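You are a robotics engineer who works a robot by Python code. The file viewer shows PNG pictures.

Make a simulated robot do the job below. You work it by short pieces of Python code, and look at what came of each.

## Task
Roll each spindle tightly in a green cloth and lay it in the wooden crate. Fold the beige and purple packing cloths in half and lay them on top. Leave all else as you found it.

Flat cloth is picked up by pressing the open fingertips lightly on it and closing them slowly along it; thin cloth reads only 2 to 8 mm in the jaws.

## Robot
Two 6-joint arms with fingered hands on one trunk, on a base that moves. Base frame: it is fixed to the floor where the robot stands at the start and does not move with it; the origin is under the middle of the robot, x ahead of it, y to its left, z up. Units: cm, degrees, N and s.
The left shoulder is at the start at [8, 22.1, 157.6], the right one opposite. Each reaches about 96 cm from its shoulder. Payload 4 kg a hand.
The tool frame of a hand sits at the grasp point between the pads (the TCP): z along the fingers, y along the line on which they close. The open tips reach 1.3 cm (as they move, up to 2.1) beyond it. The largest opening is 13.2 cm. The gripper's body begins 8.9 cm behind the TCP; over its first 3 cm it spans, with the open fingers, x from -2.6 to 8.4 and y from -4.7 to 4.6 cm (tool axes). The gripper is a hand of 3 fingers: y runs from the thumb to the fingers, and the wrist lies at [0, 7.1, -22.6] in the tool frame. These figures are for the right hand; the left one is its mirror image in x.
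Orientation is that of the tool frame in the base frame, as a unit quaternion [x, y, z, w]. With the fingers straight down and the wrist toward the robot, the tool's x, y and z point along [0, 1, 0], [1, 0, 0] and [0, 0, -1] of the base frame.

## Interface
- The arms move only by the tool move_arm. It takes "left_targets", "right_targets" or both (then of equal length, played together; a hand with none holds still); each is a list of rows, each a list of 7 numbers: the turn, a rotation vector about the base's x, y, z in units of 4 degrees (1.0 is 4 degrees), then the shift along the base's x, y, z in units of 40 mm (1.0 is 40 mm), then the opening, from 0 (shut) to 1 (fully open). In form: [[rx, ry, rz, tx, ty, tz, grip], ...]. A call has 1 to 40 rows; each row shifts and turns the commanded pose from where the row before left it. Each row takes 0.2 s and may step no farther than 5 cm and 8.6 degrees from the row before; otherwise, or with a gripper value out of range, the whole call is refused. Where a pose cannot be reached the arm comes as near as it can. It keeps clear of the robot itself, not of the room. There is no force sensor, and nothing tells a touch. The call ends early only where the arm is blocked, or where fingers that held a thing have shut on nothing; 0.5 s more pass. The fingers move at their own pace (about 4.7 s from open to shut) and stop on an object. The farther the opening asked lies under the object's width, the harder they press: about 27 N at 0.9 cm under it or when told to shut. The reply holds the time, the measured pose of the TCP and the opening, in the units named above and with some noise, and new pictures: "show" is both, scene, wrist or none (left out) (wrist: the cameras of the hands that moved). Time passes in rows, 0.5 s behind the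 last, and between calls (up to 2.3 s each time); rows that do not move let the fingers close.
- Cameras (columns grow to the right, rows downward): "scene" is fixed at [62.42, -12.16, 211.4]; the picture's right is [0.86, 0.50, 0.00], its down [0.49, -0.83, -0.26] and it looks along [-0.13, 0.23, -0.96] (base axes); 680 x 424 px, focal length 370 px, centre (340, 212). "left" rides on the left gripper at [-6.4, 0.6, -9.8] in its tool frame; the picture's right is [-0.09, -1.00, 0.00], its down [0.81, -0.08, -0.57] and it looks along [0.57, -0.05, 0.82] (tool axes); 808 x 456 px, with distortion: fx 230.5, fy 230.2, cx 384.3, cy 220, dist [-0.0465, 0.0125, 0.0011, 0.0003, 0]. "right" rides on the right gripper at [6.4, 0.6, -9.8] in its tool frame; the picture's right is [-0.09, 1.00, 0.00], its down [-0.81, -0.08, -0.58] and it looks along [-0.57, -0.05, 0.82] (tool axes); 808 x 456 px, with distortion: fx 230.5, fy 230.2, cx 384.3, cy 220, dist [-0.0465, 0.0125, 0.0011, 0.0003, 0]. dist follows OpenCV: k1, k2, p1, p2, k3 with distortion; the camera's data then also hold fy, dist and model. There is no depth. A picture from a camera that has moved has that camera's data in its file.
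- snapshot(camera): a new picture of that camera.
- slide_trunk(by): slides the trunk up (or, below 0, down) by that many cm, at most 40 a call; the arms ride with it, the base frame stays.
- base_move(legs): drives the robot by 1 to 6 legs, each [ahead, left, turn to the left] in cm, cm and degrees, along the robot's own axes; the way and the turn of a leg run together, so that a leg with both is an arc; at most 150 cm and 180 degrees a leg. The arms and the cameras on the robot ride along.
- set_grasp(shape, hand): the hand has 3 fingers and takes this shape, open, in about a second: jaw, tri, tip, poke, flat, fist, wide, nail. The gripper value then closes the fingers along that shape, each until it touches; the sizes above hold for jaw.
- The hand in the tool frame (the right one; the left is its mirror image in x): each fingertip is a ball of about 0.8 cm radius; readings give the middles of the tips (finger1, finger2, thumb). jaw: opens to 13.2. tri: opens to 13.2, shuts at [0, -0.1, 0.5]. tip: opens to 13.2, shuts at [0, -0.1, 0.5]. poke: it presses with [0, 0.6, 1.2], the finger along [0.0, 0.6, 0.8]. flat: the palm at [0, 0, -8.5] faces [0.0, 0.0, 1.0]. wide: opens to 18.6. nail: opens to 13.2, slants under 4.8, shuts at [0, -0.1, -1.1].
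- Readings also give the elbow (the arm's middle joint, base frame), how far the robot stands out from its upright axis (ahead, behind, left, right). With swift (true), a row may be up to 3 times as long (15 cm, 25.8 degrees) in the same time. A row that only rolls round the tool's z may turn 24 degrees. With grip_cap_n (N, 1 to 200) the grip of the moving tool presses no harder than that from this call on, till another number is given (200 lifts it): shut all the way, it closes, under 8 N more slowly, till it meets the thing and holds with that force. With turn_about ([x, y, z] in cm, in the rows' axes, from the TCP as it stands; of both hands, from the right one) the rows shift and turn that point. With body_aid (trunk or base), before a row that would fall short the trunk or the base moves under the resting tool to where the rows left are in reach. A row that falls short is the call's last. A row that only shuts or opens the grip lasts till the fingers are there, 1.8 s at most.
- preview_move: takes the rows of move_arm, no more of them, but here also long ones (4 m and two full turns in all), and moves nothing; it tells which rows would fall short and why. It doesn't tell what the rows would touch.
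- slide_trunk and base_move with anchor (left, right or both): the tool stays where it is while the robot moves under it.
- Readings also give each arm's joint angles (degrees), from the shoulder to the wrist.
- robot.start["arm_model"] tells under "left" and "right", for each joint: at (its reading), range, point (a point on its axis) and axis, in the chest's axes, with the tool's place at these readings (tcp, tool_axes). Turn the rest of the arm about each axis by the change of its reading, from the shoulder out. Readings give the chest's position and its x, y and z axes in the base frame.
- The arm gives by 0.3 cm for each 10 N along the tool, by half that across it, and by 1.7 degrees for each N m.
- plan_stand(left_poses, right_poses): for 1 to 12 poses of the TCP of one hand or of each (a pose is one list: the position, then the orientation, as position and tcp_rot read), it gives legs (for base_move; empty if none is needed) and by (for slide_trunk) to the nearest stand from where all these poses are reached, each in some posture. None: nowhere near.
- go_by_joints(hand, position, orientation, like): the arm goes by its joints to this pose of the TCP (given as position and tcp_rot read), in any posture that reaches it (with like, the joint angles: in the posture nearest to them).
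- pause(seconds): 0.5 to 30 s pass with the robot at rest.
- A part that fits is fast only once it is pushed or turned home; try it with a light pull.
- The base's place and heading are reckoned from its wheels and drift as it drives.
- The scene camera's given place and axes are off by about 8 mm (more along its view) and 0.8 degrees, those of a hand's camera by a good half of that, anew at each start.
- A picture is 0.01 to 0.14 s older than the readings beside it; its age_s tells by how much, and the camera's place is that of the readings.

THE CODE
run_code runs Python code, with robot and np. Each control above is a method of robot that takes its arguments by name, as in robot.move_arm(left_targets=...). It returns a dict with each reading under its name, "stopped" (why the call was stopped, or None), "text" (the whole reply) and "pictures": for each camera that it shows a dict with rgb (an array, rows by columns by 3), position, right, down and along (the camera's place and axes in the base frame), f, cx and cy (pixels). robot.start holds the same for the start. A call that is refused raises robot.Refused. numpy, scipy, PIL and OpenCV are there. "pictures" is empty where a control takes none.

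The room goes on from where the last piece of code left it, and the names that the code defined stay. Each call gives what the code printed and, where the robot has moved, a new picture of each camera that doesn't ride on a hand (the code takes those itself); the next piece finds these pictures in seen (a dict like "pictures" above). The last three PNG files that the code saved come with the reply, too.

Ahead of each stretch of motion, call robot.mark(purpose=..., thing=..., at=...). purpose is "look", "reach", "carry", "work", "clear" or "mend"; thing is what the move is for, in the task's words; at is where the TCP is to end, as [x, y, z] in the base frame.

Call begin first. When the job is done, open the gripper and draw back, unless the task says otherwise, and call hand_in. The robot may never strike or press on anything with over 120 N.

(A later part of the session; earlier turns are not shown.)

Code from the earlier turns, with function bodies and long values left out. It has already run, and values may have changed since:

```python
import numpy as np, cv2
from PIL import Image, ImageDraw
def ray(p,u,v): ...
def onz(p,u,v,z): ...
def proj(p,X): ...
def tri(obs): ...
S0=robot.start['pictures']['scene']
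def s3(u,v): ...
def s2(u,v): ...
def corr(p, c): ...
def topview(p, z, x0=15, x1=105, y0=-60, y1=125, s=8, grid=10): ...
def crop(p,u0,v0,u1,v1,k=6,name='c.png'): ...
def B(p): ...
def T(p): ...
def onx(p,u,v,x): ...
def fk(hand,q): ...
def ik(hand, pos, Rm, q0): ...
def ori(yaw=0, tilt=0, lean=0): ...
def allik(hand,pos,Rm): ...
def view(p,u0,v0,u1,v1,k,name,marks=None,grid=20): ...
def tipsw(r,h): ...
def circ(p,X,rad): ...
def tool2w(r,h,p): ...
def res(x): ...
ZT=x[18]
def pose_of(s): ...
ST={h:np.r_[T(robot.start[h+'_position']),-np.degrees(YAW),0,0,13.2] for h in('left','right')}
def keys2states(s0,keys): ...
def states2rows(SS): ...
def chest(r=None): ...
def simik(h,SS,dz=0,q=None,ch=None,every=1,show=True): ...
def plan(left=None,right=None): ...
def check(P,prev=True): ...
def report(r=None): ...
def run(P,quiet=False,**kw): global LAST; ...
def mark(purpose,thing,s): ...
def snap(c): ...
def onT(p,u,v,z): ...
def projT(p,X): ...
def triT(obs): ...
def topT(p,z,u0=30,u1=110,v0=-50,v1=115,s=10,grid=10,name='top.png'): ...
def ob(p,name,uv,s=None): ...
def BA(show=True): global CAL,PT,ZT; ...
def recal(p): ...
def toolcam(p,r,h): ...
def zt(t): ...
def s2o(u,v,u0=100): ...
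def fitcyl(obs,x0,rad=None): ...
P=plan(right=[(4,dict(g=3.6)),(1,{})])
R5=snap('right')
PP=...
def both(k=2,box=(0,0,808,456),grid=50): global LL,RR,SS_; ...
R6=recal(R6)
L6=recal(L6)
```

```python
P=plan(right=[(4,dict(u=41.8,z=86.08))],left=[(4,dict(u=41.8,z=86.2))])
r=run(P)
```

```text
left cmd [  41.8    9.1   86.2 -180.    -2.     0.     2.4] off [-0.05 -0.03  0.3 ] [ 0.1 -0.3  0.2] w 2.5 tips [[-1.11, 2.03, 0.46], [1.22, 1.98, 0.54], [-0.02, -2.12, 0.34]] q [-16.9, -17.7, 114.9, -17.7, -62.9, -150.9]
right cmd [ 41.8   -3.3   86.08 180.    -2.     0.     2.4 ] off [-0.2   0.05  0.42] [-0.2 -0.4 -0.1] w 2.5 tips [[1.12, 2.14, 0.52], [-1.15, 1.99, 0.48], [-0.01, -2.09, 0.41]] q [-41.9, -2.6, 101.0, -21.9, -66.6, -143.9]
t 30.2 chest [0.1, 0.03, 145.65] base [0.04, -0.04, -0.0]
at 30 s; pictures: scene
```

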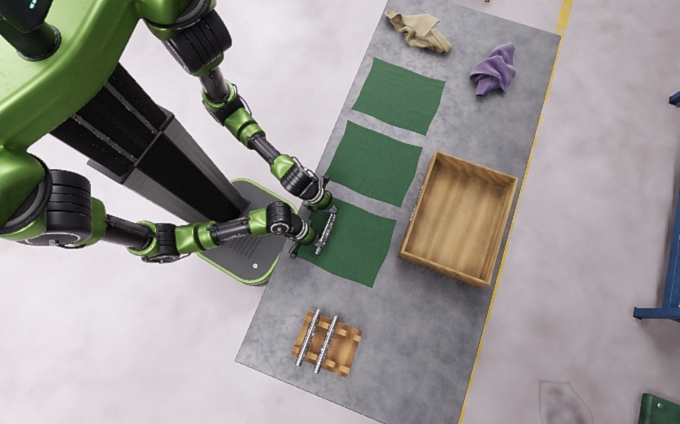

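```python
def lin(h,n,**k):
    s0=ST[h].copy();s1=s0.copy()
    for a,b in k.items(): s1['u v z yaw tilt lean g'.split().index(a)]=b
    return np.linspace(s0,s1,n+1)
def hold(SS,n): return np.vstack([SS]+[SS[-1:]]*n)
mark('work','green cloth',[42.7,-3.3,86.4])
P=plan(right=hold(lin('right',7,u=42.75,z=86.13,g=0),3),left=hold(lin('left',7,u=42.75,z=86.25,g=0),3))
r=run(P)
both(3,(150,0,650,400))
```

```text
left cmd [  42.75    9.1    86.25 -180.     -2.      0.      0.  ] off [-0.13  0.03  0.09] [-0.  -0.   0.2] w 0.0 tips [[-1.17, 0.16, 0.46], [1.12, 0.11, 0.38], [-0.01, -0.01, 0.04]] q [-15.9, -16.4, 113.7, -16.9, -63.0, -152.1]
right cmd [ 42.75  -3.3   86.13 180.    -2.     0.     0.  ] off [-0.26  0.01  0.25] [-0.2 -0.  -0.1] w 0.0 tips [[1.21, -0.03, 0.44], [-1.2, 0.1, 0.4], [-0.01, 0.02, 0.22]] q [-41.0, -1.4, 99.6, -21.1, -66.3, -144.9]
t 32.9 chest [0.17, 0.06, 145.63] base [0.04, -0.04, -0.0]
at 33 s; pictures: scene, r.png, l.png
```

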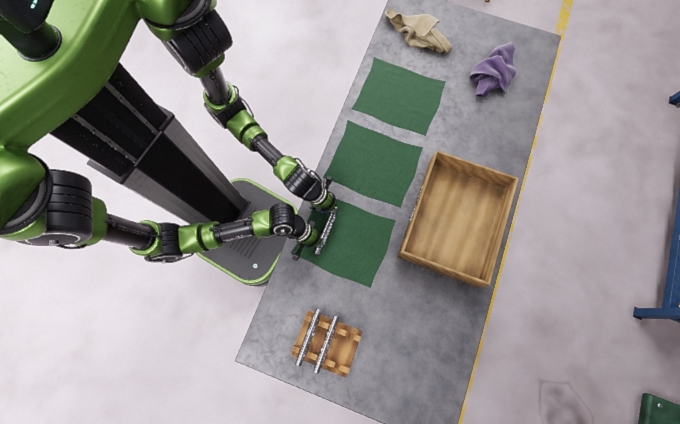

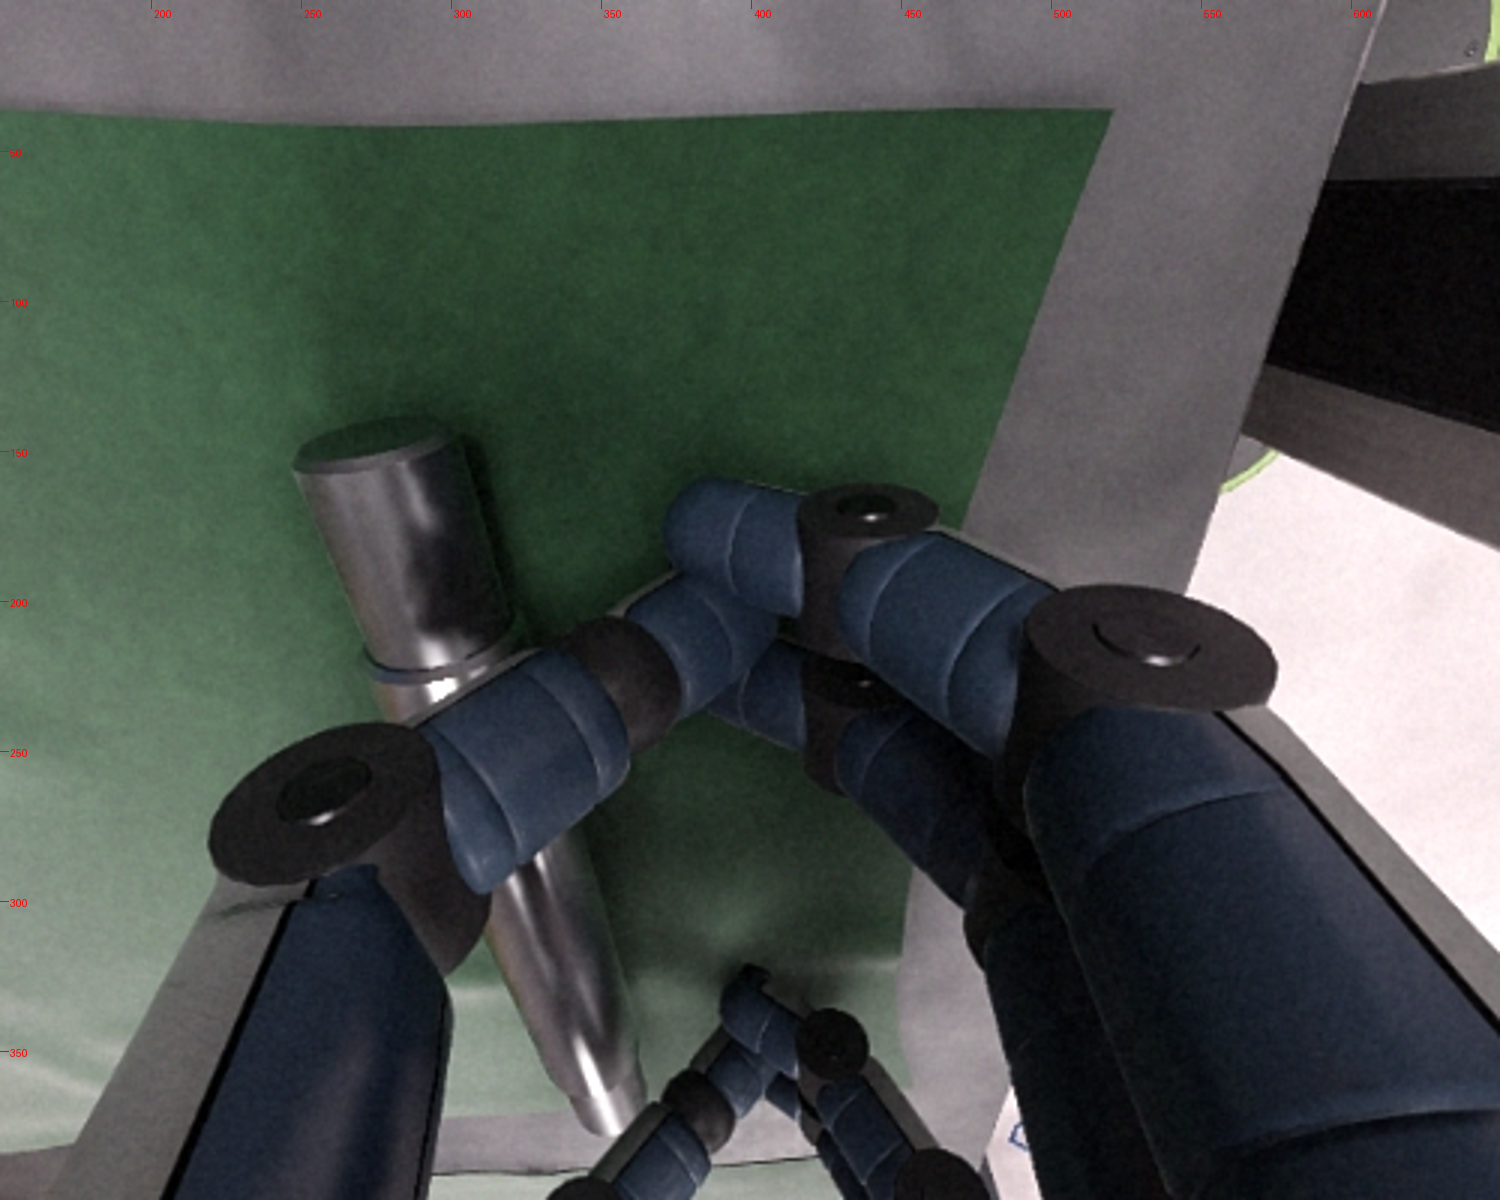

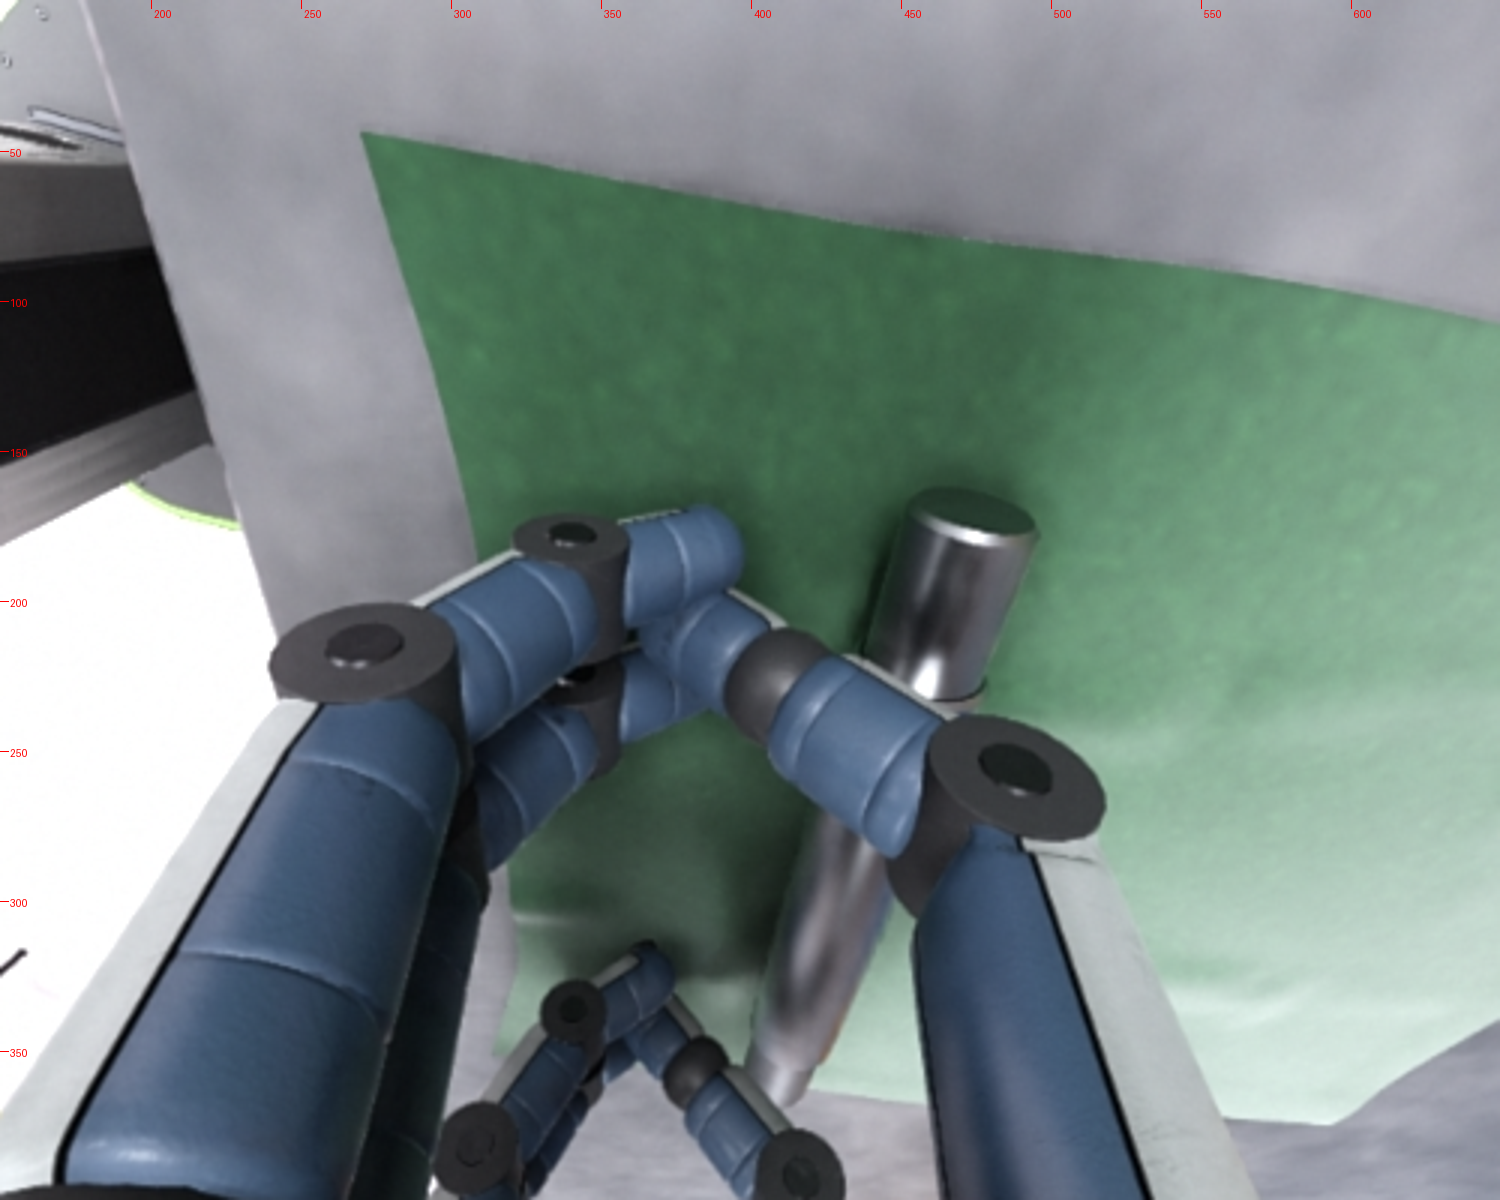

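```python
def s3o(u,v,u0=150,v0=0): a=s3(u,v);return (a[0]+u0,a[1]+v0)
print('R corner',onT(RR,*s3o(1113,108),ZT).round(2),[onT(RR,*s3o(*a),ZT).round(2) for a in[(1040,310),(965,520),(912,870),(897,990),(912,1085)]])
print('L corner',onT(LL,*s3o(360,131),ZT).round(2),[onT(LL,*s3o(*a),ZT).round(2) for a in[(430,360),(477,555),(510,880),(518,960),(493,1055),(1333,1124)]])
print(triT([(RR,*s3o(372,444)),(LL,*s3o(775,1080))]),triT([(LL,*s3o(970,512)),(RR,*s3o(610,1110))]))
a=topT(R6,ZT,35,52,-12,18,50,2,None);b=topT(RR,ZT,35,52,-12,18,50,2,None)
I=Image.new('RGB',(a.width,a.height*2));I.paste(a,(0,0));I.paste(b,(0,a.height));I.save('c.png')
```

```text
R corner [37.71 -8.89 85.19] [array([38.19, -6.82, 85.19]), array([38.83, -3.95, 85.19]), array([38.95,  4.3 , 85.19]), array([38.9 ,  9.24, 85.19]), array([37.98, 14.97, 85.19])]
L corner [37.87 15.3  85.19] [array([38.46, 12.55, 85.19]), array([38.89,  9.36, 85.19]), array([38.88,  0.35, 85.19]), array([38.85, -3.25, 85.19]), array([37.64, -9.13, 85.19]), array([67.46, -9.93, 85.19])]
(array([46.58, -6.32, 86.51]), [0.04, 0.04]) (array([46.67, 11.55, 86.53]), [0.12, 0.12])
at 33 s; pictures: c.png
```

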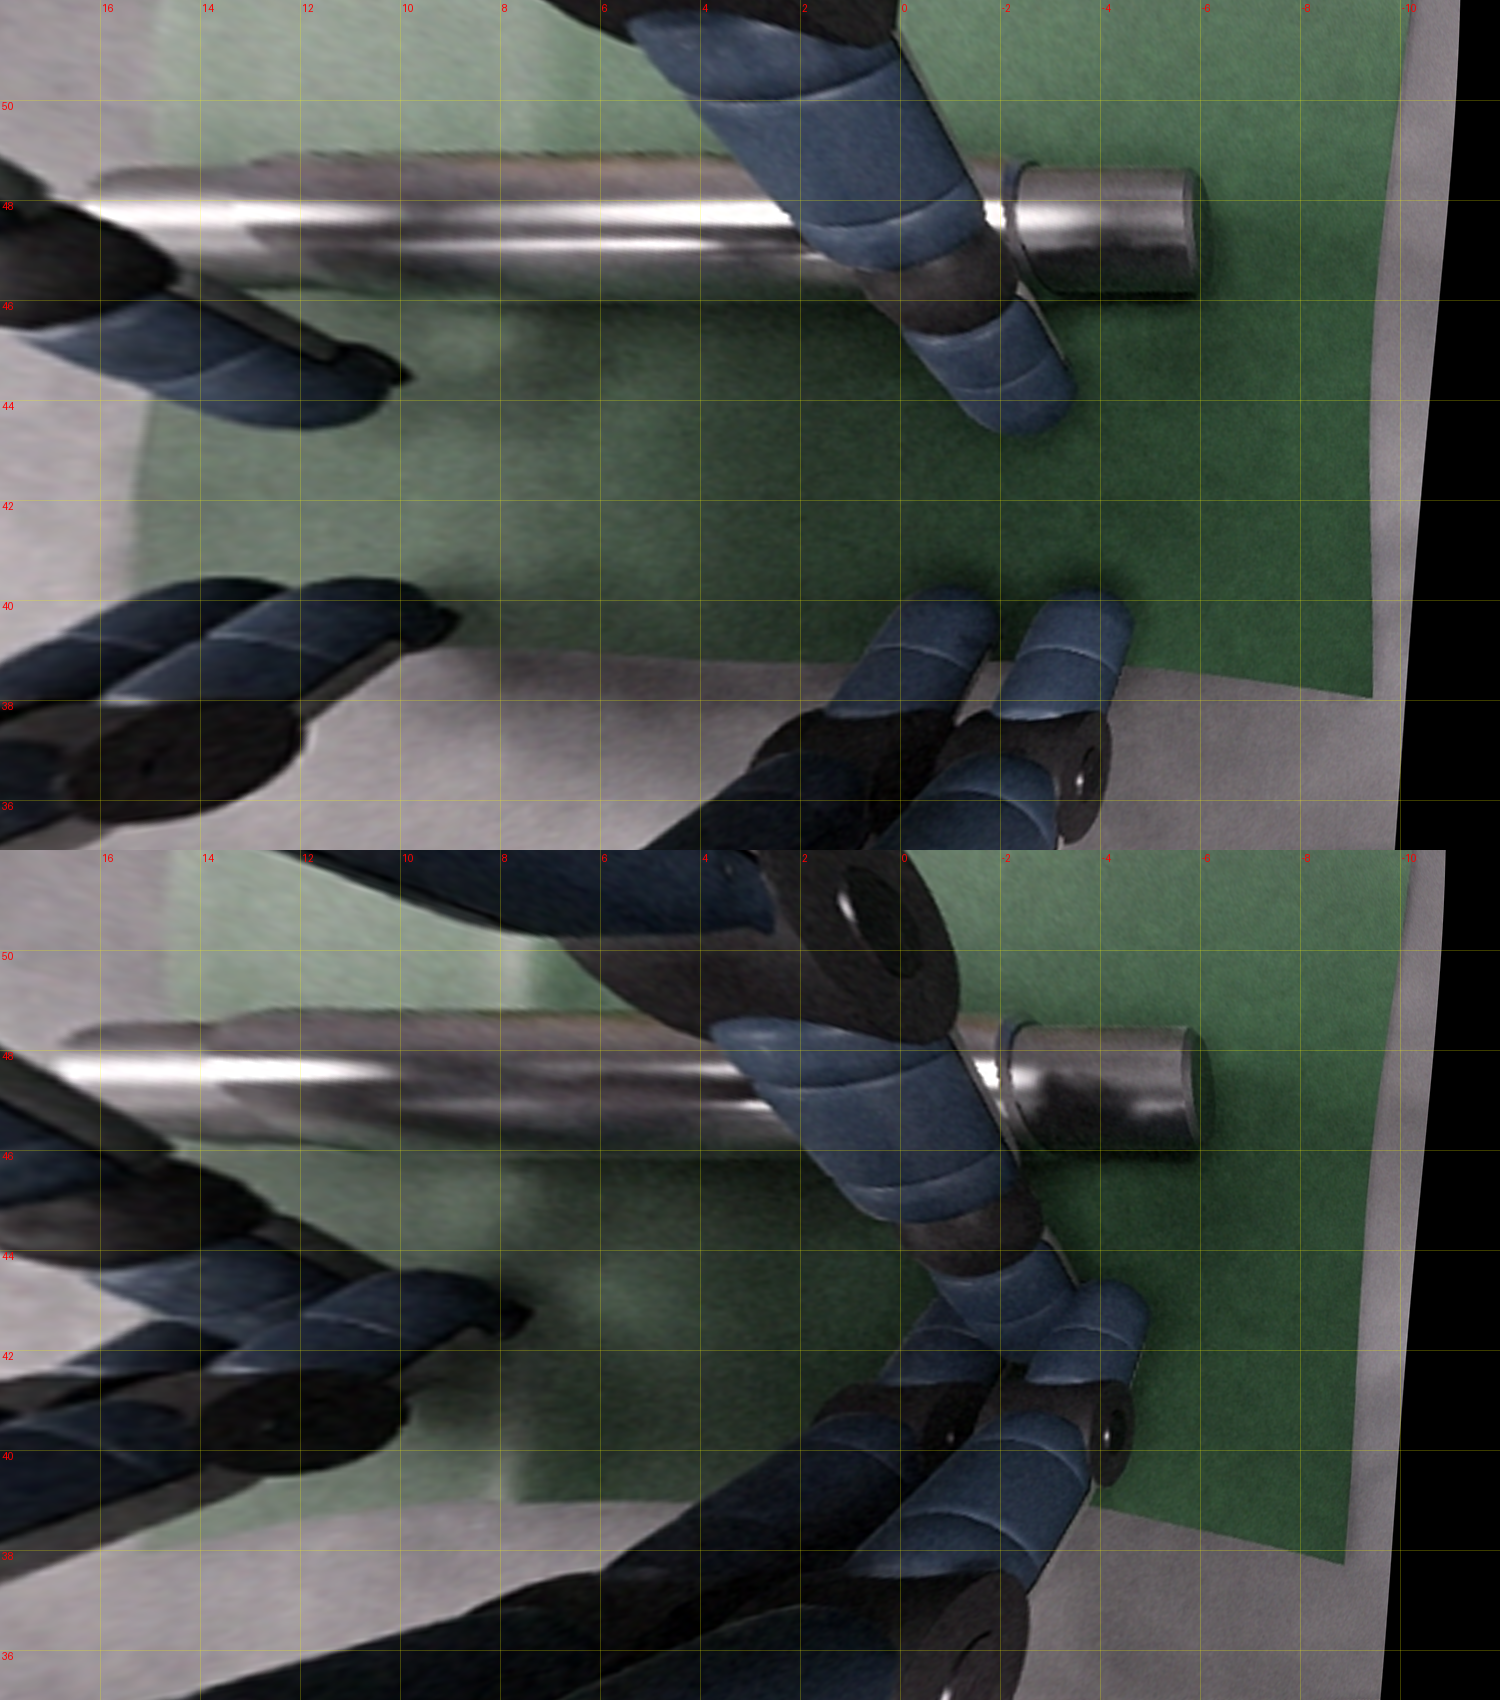

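```python
import matplotlib; matplotlib.use('Agg'); import matplotlib.pyplot as plt
def greenmask(I):
    a=np.asarray(I).astype(float);return (a[...,1]-.5*(a[...,0]+a[...,2]))/(a.sum(2)/3+10)
fig,ax=plt.subplots(3,1,figsize=(16,12))
for p,lab in((R6,'R6'),(RR,'RR')):
    I=topT(p,ZT,37,62,-11.5,-7.5,40,0,None);g=greenmask(I)
    e=[np.interp(.5,np.clip(np.maximum.accumulate(row[::-1])/np.median(row[:30]),0,2),np.arange(len(row))) for row in g]
    ax[0].plot(62-(np.arange(len(e))+.5)/40,-11.5+np.array(e)/40,label=lab)
for p,lab in((L6,'L6'),(LL,'LL')):
    I=topT(p,ZT,37,62,13,17,40,0,None);g=greenmask(I)
    e=[np.interp(.5,np.clip(np.maximum.accumulate(row)/np.median(row[-30:]),0,2),np.arange(len(row))) for row in g]
    ax[1].plot(62-(np.arange(len(e))+.5)/40,17-np.array(e)/40,label=lab)
ax[0].set_ylim(-10.6,-8.6);ax[1].set_ylim(14.2,16);ax[0].grid();ax[1].grid()
I=np.asarray(topT(LL,ZT,37,69,-11,16,30,0,None)).astype(float).mean(2)
I=cv2.GaussianBlur(I,(0,0),3)-cv2.GaussianBlur(I,(0,0),30)
ax[2].imshow(np.rot90(I,-1),vmin=-8,vmax=8,cmap='gray',extent=(37,69,-11,16))
plt.tight_layout();plt.savefig('c.png')
view(LL,290,290,450,400,9,'c1.png',grid=0)
```

```text
Traceback (most recent call last):
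  File "code26", line 2, in <module>
    import matplotlib; matplotlib.use('Agg'); import matplotlib.pyplot as plt
    ^^^^^^^^^^^^^^^^^
ModuleNotFoundError: No module named 'matplotlib'
at 33 s; pictures: none, as the robot has not moved
```

```python
def greenmask(I):
    a=np.asarray(I).astype(float);return (a[...,1]-.5*(a[...,0]+a[...,2]))/(a.sum(2)/3+10)
C=Image.new('RGB',(1500,900),'white');d=ImageDraw.Draw(C)
for u in range(37,63): d.line([((u-37)*60,0),((u-37)*60,900)],fill=(220,220,220));d.text(((u-37)*60,0),str(u),fill='black')
for p,col in((R6,'red'),(RR,'blue')):
    I=topT(p,ZT,37,62,-10.6,-7.5,40,0,None);g=greenmask(I)
    e=np.array([np.clip(row/np.median(row[:30]),0,1)[30:].sum()+30 for row in g])
    d.line([((62-(i+.5)/40-37)*60,(x/40-1.2)*220) for i,x in enumerate(e)],fill=col)
for p,col in((L6,'red'),(LL,'blue')):
    I=topT(p,ZT,37,62,13,16.3,40,0,None);g=greenmask(I)
    e=np.array([np.clip(row/np.median(row[-30:]),0,1)[:-30].sum()+30 for row in g])
    d.line([((62-(i+.5)/40-37)*60,200+(x/40)*220) for i,x in enumerate(e)],fill=col)
C.save('c.png')
I=np.asarray(topT(LL,ZT,37,69,-11,16,30,0,None)).astype(np.float32).mean(2)
I=cv2.GaussianBlur(I,(0,0),3)-cv2.GaussianBlur(I,(0,0),30)
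Image.fromarray(np.clip(128+I*14,0,255).astype(np.uint8)).save('c2.png')
view(LL,290,290,450,400,9,'c1.png',grid=0)
```

```text
code27:8: RuntimeWarning: invalid value encountered in divide
  e=np.array([np.clip(row/np.median(row[:30]),0,1)[30:].sum()+30 for row in g])
code27:8: RuntimeWarning: divide by zero encountered in divide
  e=np.array([np.clip(row/np.median(row[:30]),0,1)[30:].sum()+30 for row in g])
code27:12: RuntimeWarning: divide by zero encountered in divide
  e=np.array([np.clip(row/np.median(row[-30:]),0,1)[:-30].sum()+30 for row in g])
code27:12: RuntimeWarning: invalid value encountered in divide
  e=np.array([np.clip(row/np.median(row[-30:]),0,1)[:-30].sum()+30 for row in g])
at 33 s; pictures: c.png, c2.png, c1.png
```

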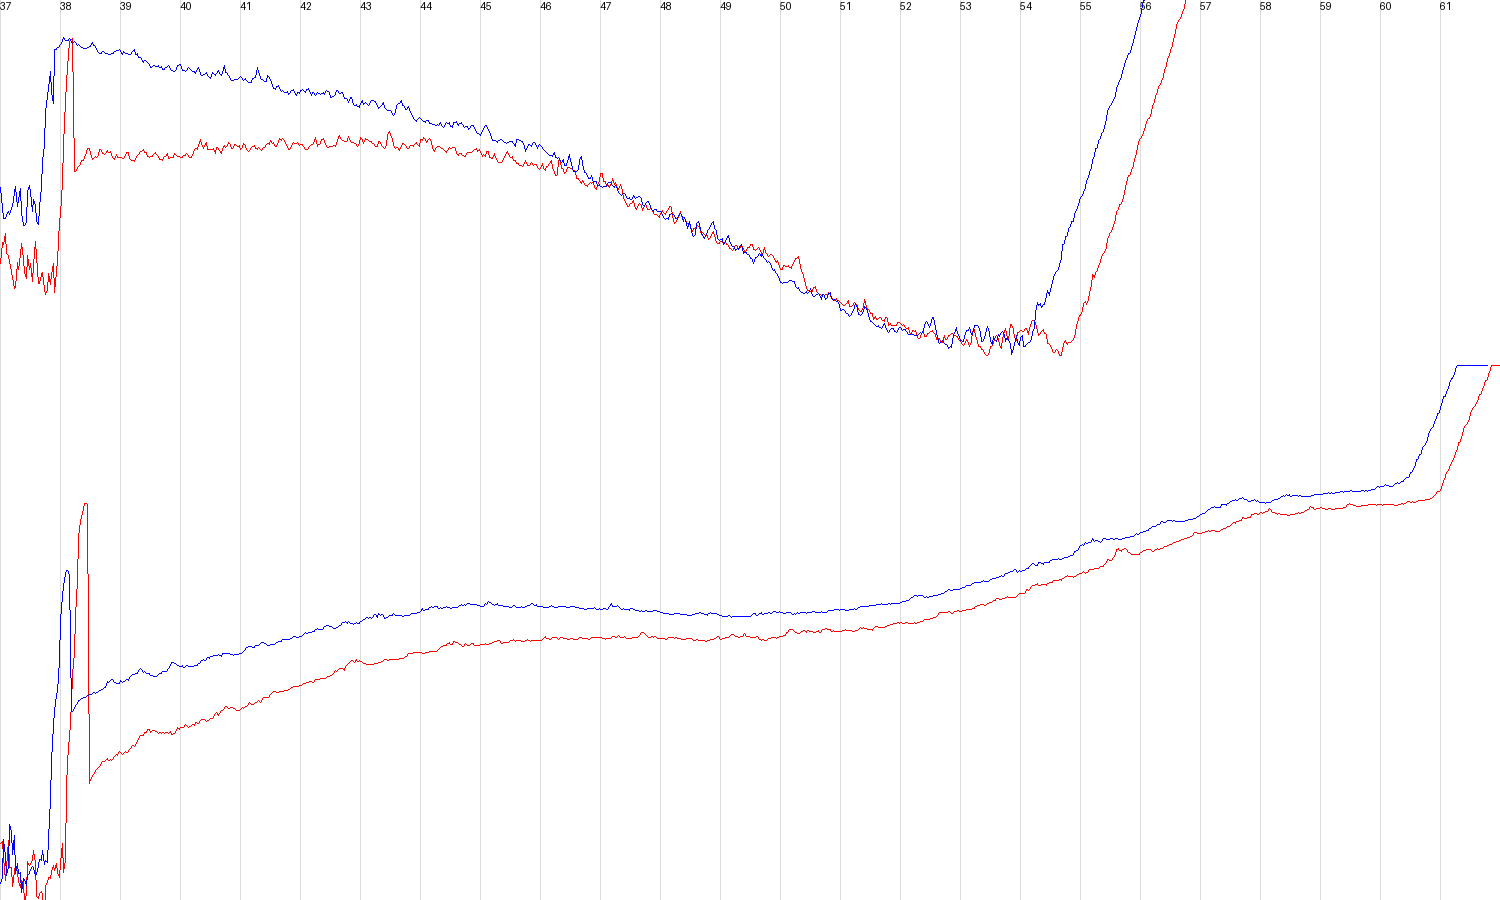

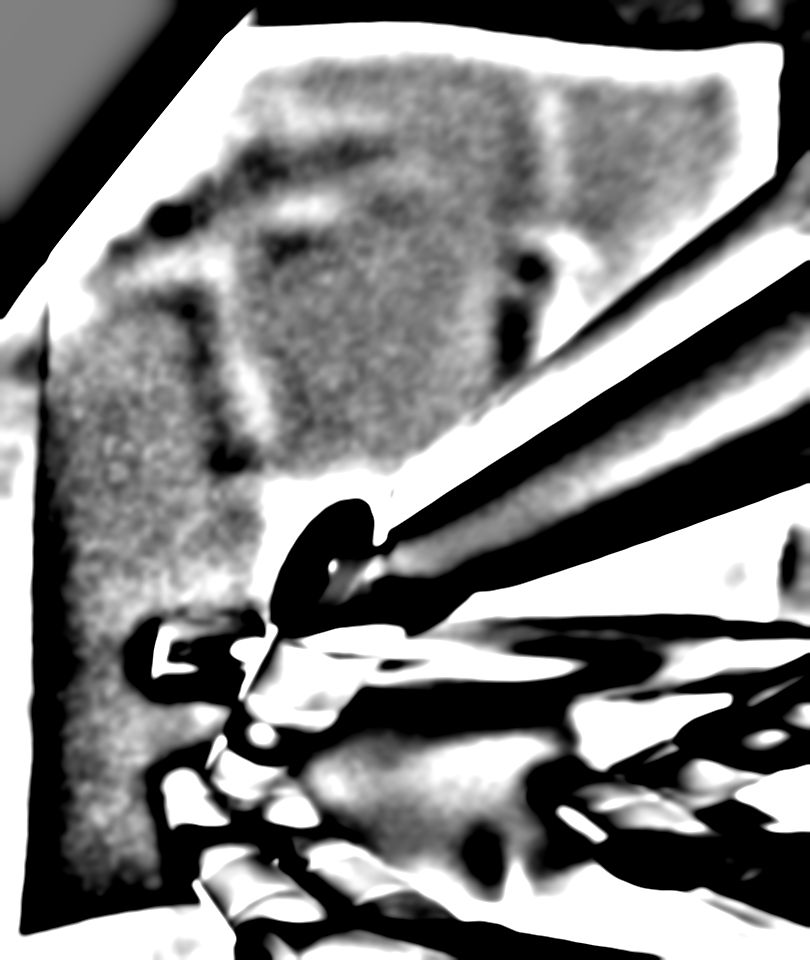

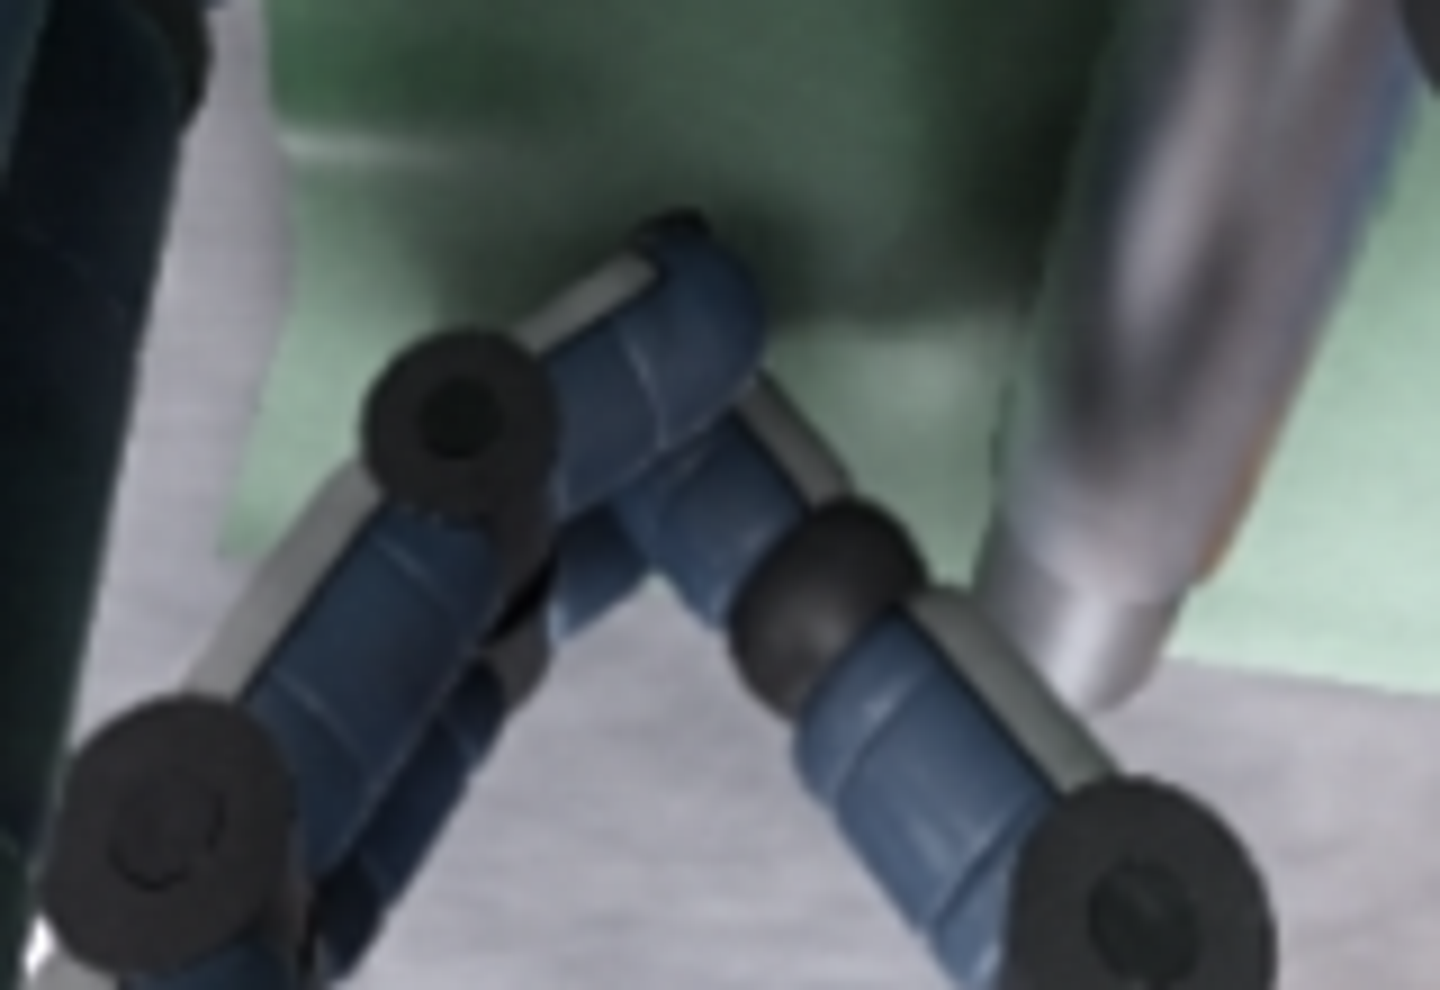

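```python
mark('mend','green cloth',[41.85,-3.3,86.3])
P=plan(right=[(2,dict(z=87.0,g=.8)),(6,dict(u=41.95,z=87.0,tilt=-1.5,g=3.4)),(3,dict(z=86.05))],
       left=[(2,dict(z=87.1,g=.8)),(6,dict(u=41.85,z=87.1,tilt=-1.5,g=3.4)),(3,dict(z=86.17))])
r=run(P)
mark('work','green cloth',[42.6,-3.3,86.3])
def slow(h,n,rep,**k):
    a=lin(h,n*rep,**k);g=lin(h,n,**k)[:,6];a[1:,6]=np.repeat(g[1:],rep);return a
P=plan(right=slow('right',4,2,u=42.65,g=2.0),left=slow('left',4,2,u=42.55,g=2.0))
r=run(P)
both(3,(150,0,650,400))
```

```text
left cmd [  41.85    9.1    86.17 -180.     -1.5     0.      3.4 ] off [-0.17  0.06  0.33] [ 0.1 -0.2  0.2] w 3.43 tips [[-1.24, 2.47, 0.45], [1.17, 2.53, 0.45], [-0.03, -2.53, 0.3]] q [-17.0, -18.0, 115.0, -18.1, -62.5, -150.7]
right cmd [ 41.95  -3.3   86.05 180.    -1.5    0.     3.4 ] off [-0.28  0.03  0.46] [ 0.  -0.3 -0.1] w 3.39 tips [[1.15, 2.52, 0.57], [-1.18, 2.51, 0.42], [0.0, -2.66, 0.45]] q [-41.7, -2.8, 101.1, -21.9, -66.0, -143.8]
t 35.5 chest [0.05, 0.05, 145.66] base [0.04, -0.04, -0.0]
left cmd [  42.55    9.1    86.17 -180.     -1.5     0.      2.  ] off [-0.15  0.01  0.23] [0.2 0.  0.1] w 1.87 tips [[-1.15, 1.66, 0.52], [1.15, 1.59, 0.46], [-0.07, -1.52, 0.3]] q [-16.4, -16.8, 114.0, -17.6, -62.8, -151.5]
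right cmd [ 42.65  -3.3   86.05 180.    -1.5    0.     2.  ] off [-0.31 -0.02  0.34] [ 0.   0.  -0.1] w 1.48 tips [[1.26, 1.31, 0.38], [-1.27, 1.42, 0.34], [-0.05, -1.28, 0.37]] q [-41.1, -1.8, 100.0, -21.4, -65.8, -144.6]
t 38.4 chest [0.1, 0.04, 145.64] base [0.04, -0.04, -0.0]
at 38 s; pictures: scene, r.png, l.png
```

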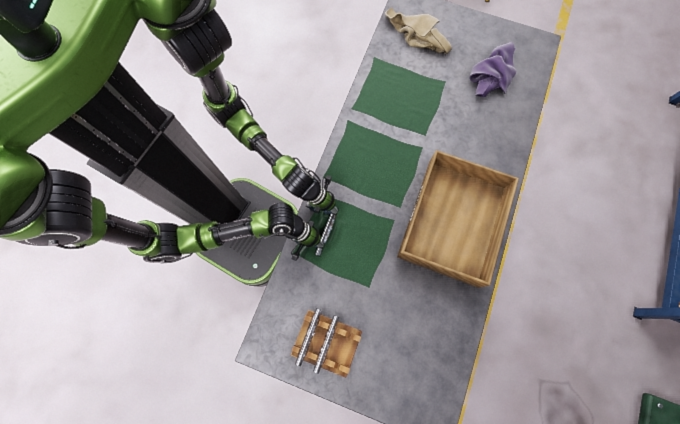

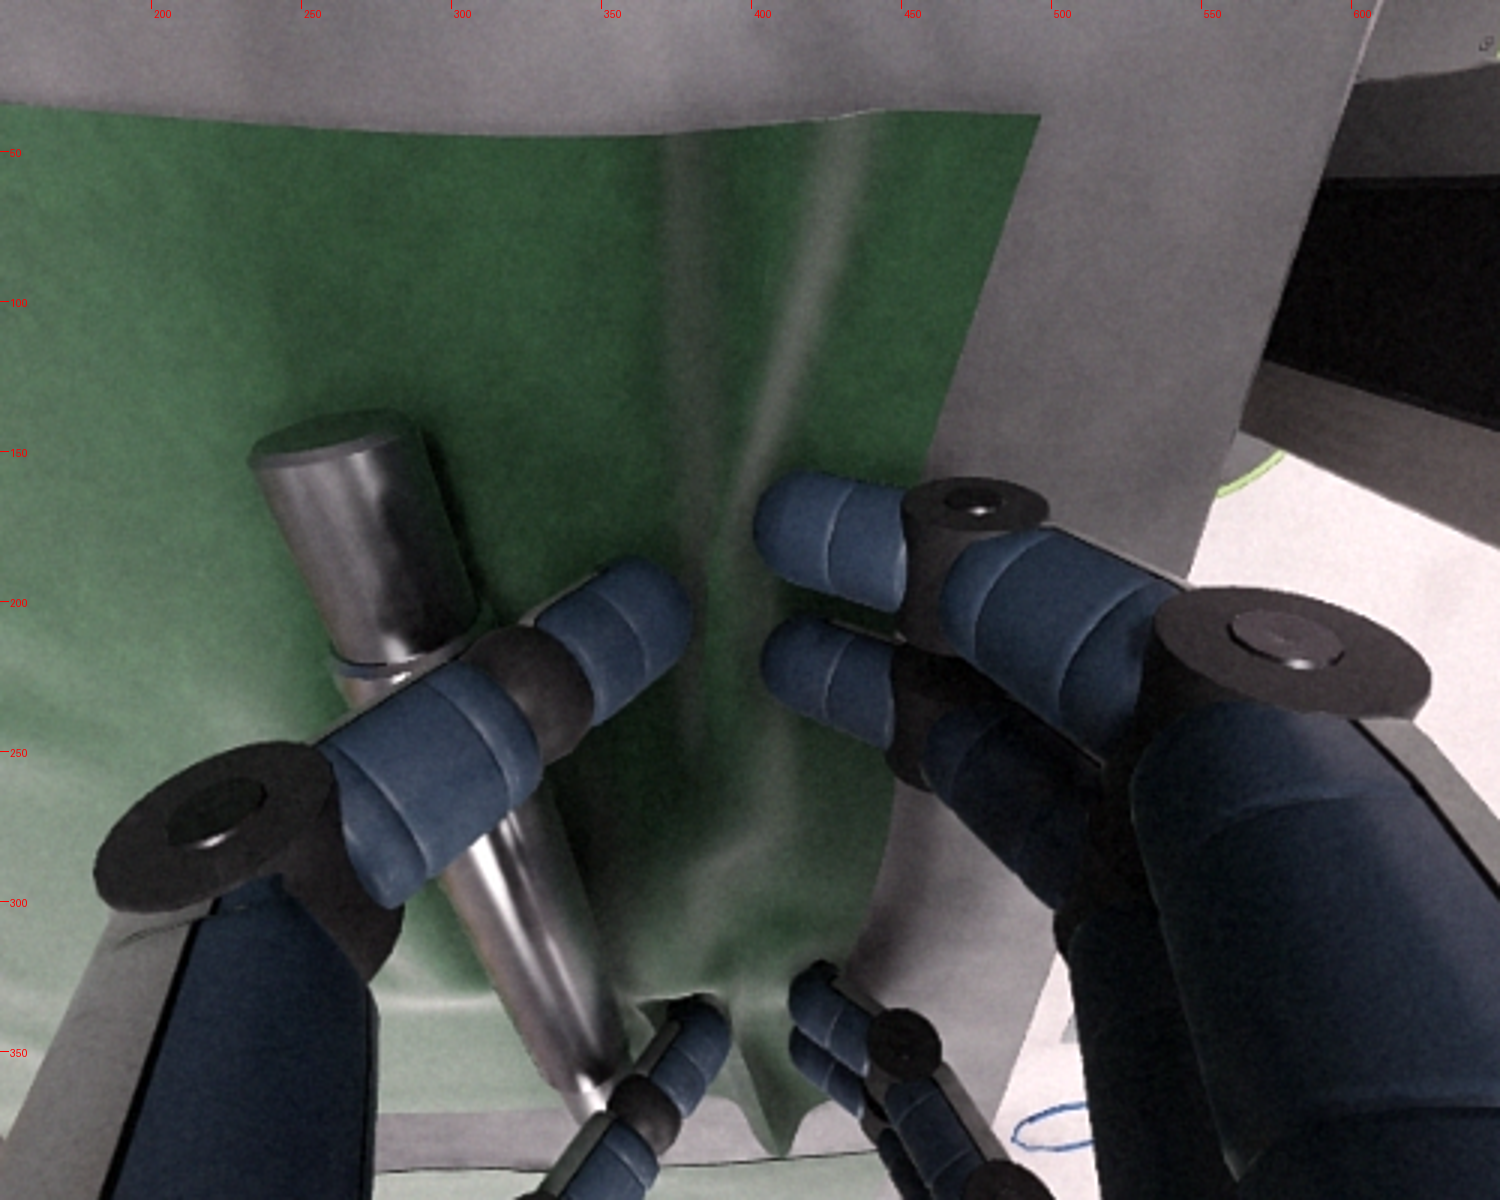

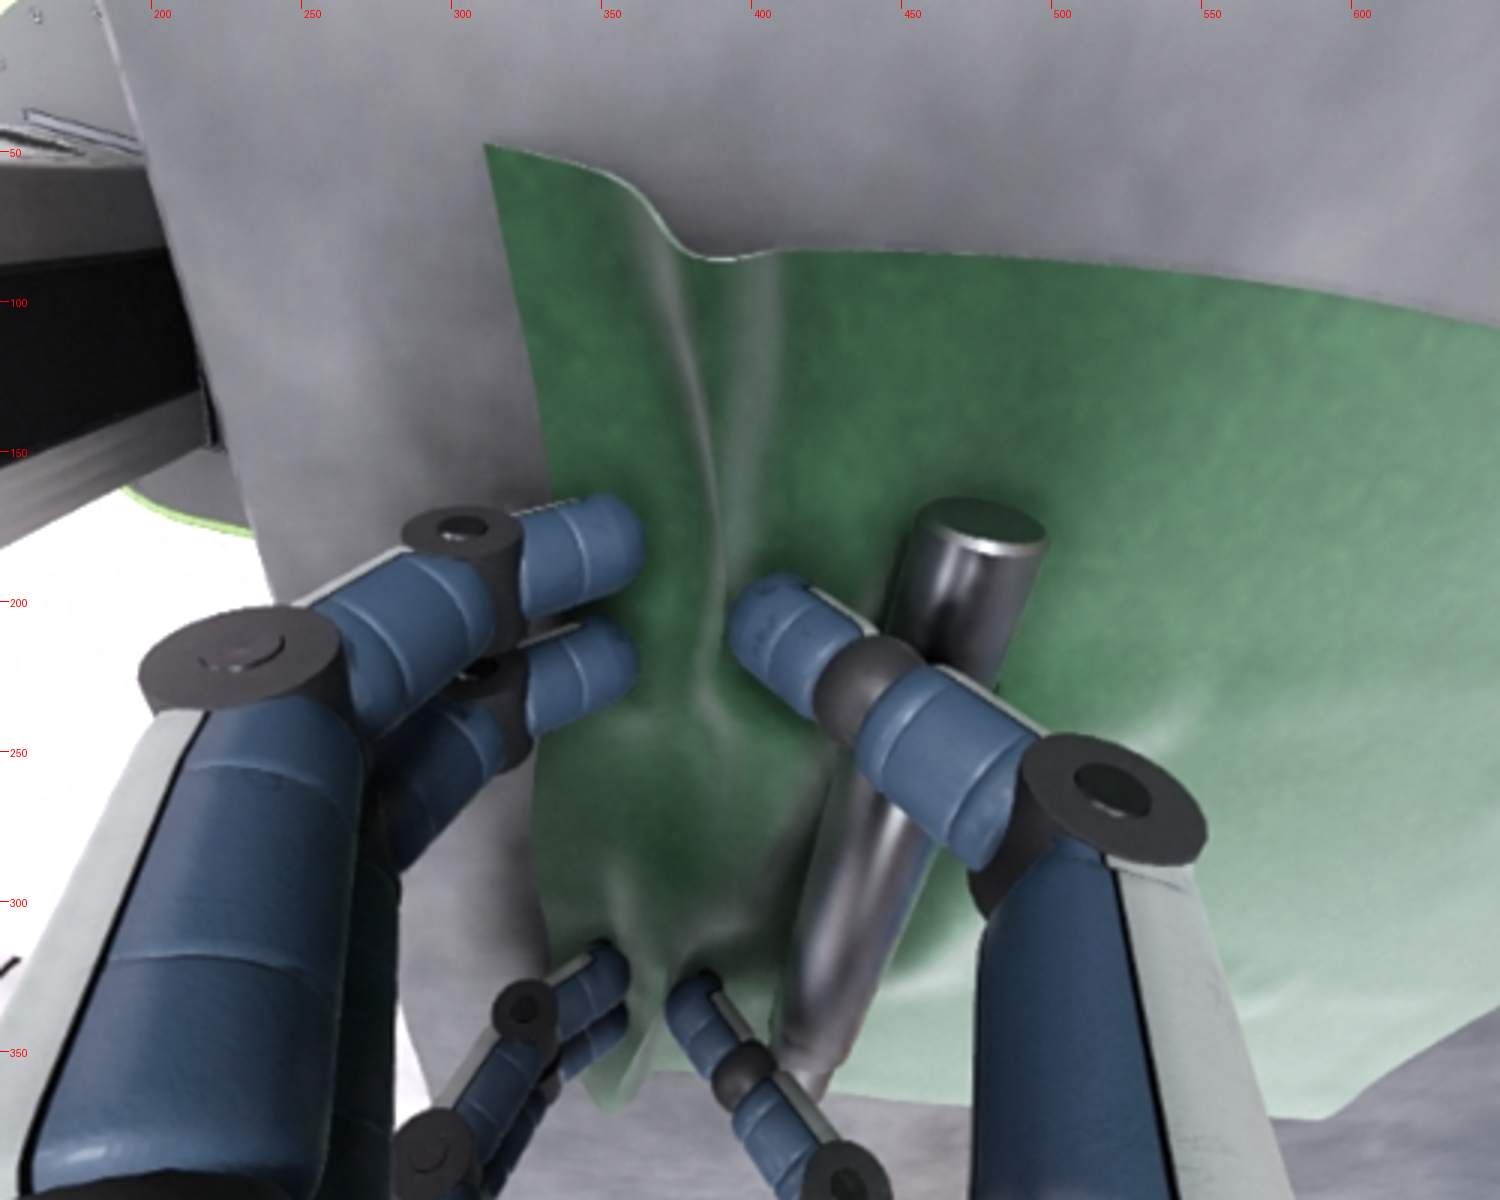

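```python
P=plan(right=slow('right',3,2,u=43.2,z=85.93,g=.8),left=slow('left',3,2,u=43.1,z=86.05,g=.8))
r=run(P)
both(4,(220,20,560,400))
```

```text
left cmd [  43.1     9.1    86.05 -180.     -1.5     0.      0.8 ] off [-0.1  -0.07  0.28] [0.2 0.  0.2] w 0.55 tips [[-1.13, 0.75, 0.39], [1.24, 0.85, 0.43], [0.04, -0.82, 0.26]] q [-16.0, -16.0, 113.2, -17.3, -62.6, -151.9]
right cmd [ 43.2   -3.3   85.93 180.    -1.5    0.     0.8 ] off [-0.31 -0.01  0.37] [ 0.   0.  -0.1] w 0.66 tips [[1.24, 0.77, 0.38], [-1.21, 0.79, 0.41], [0.01, -0.67, 0.21]] q [-40.6, -1.1, 99.1, -21.2, -65.5, -144.9]
t 40.8 chest [0.09, 0.04, 145.64] base [0.04, -0.04, -0.0]
at 41 s; pictures: scene, r.png, l.png
```

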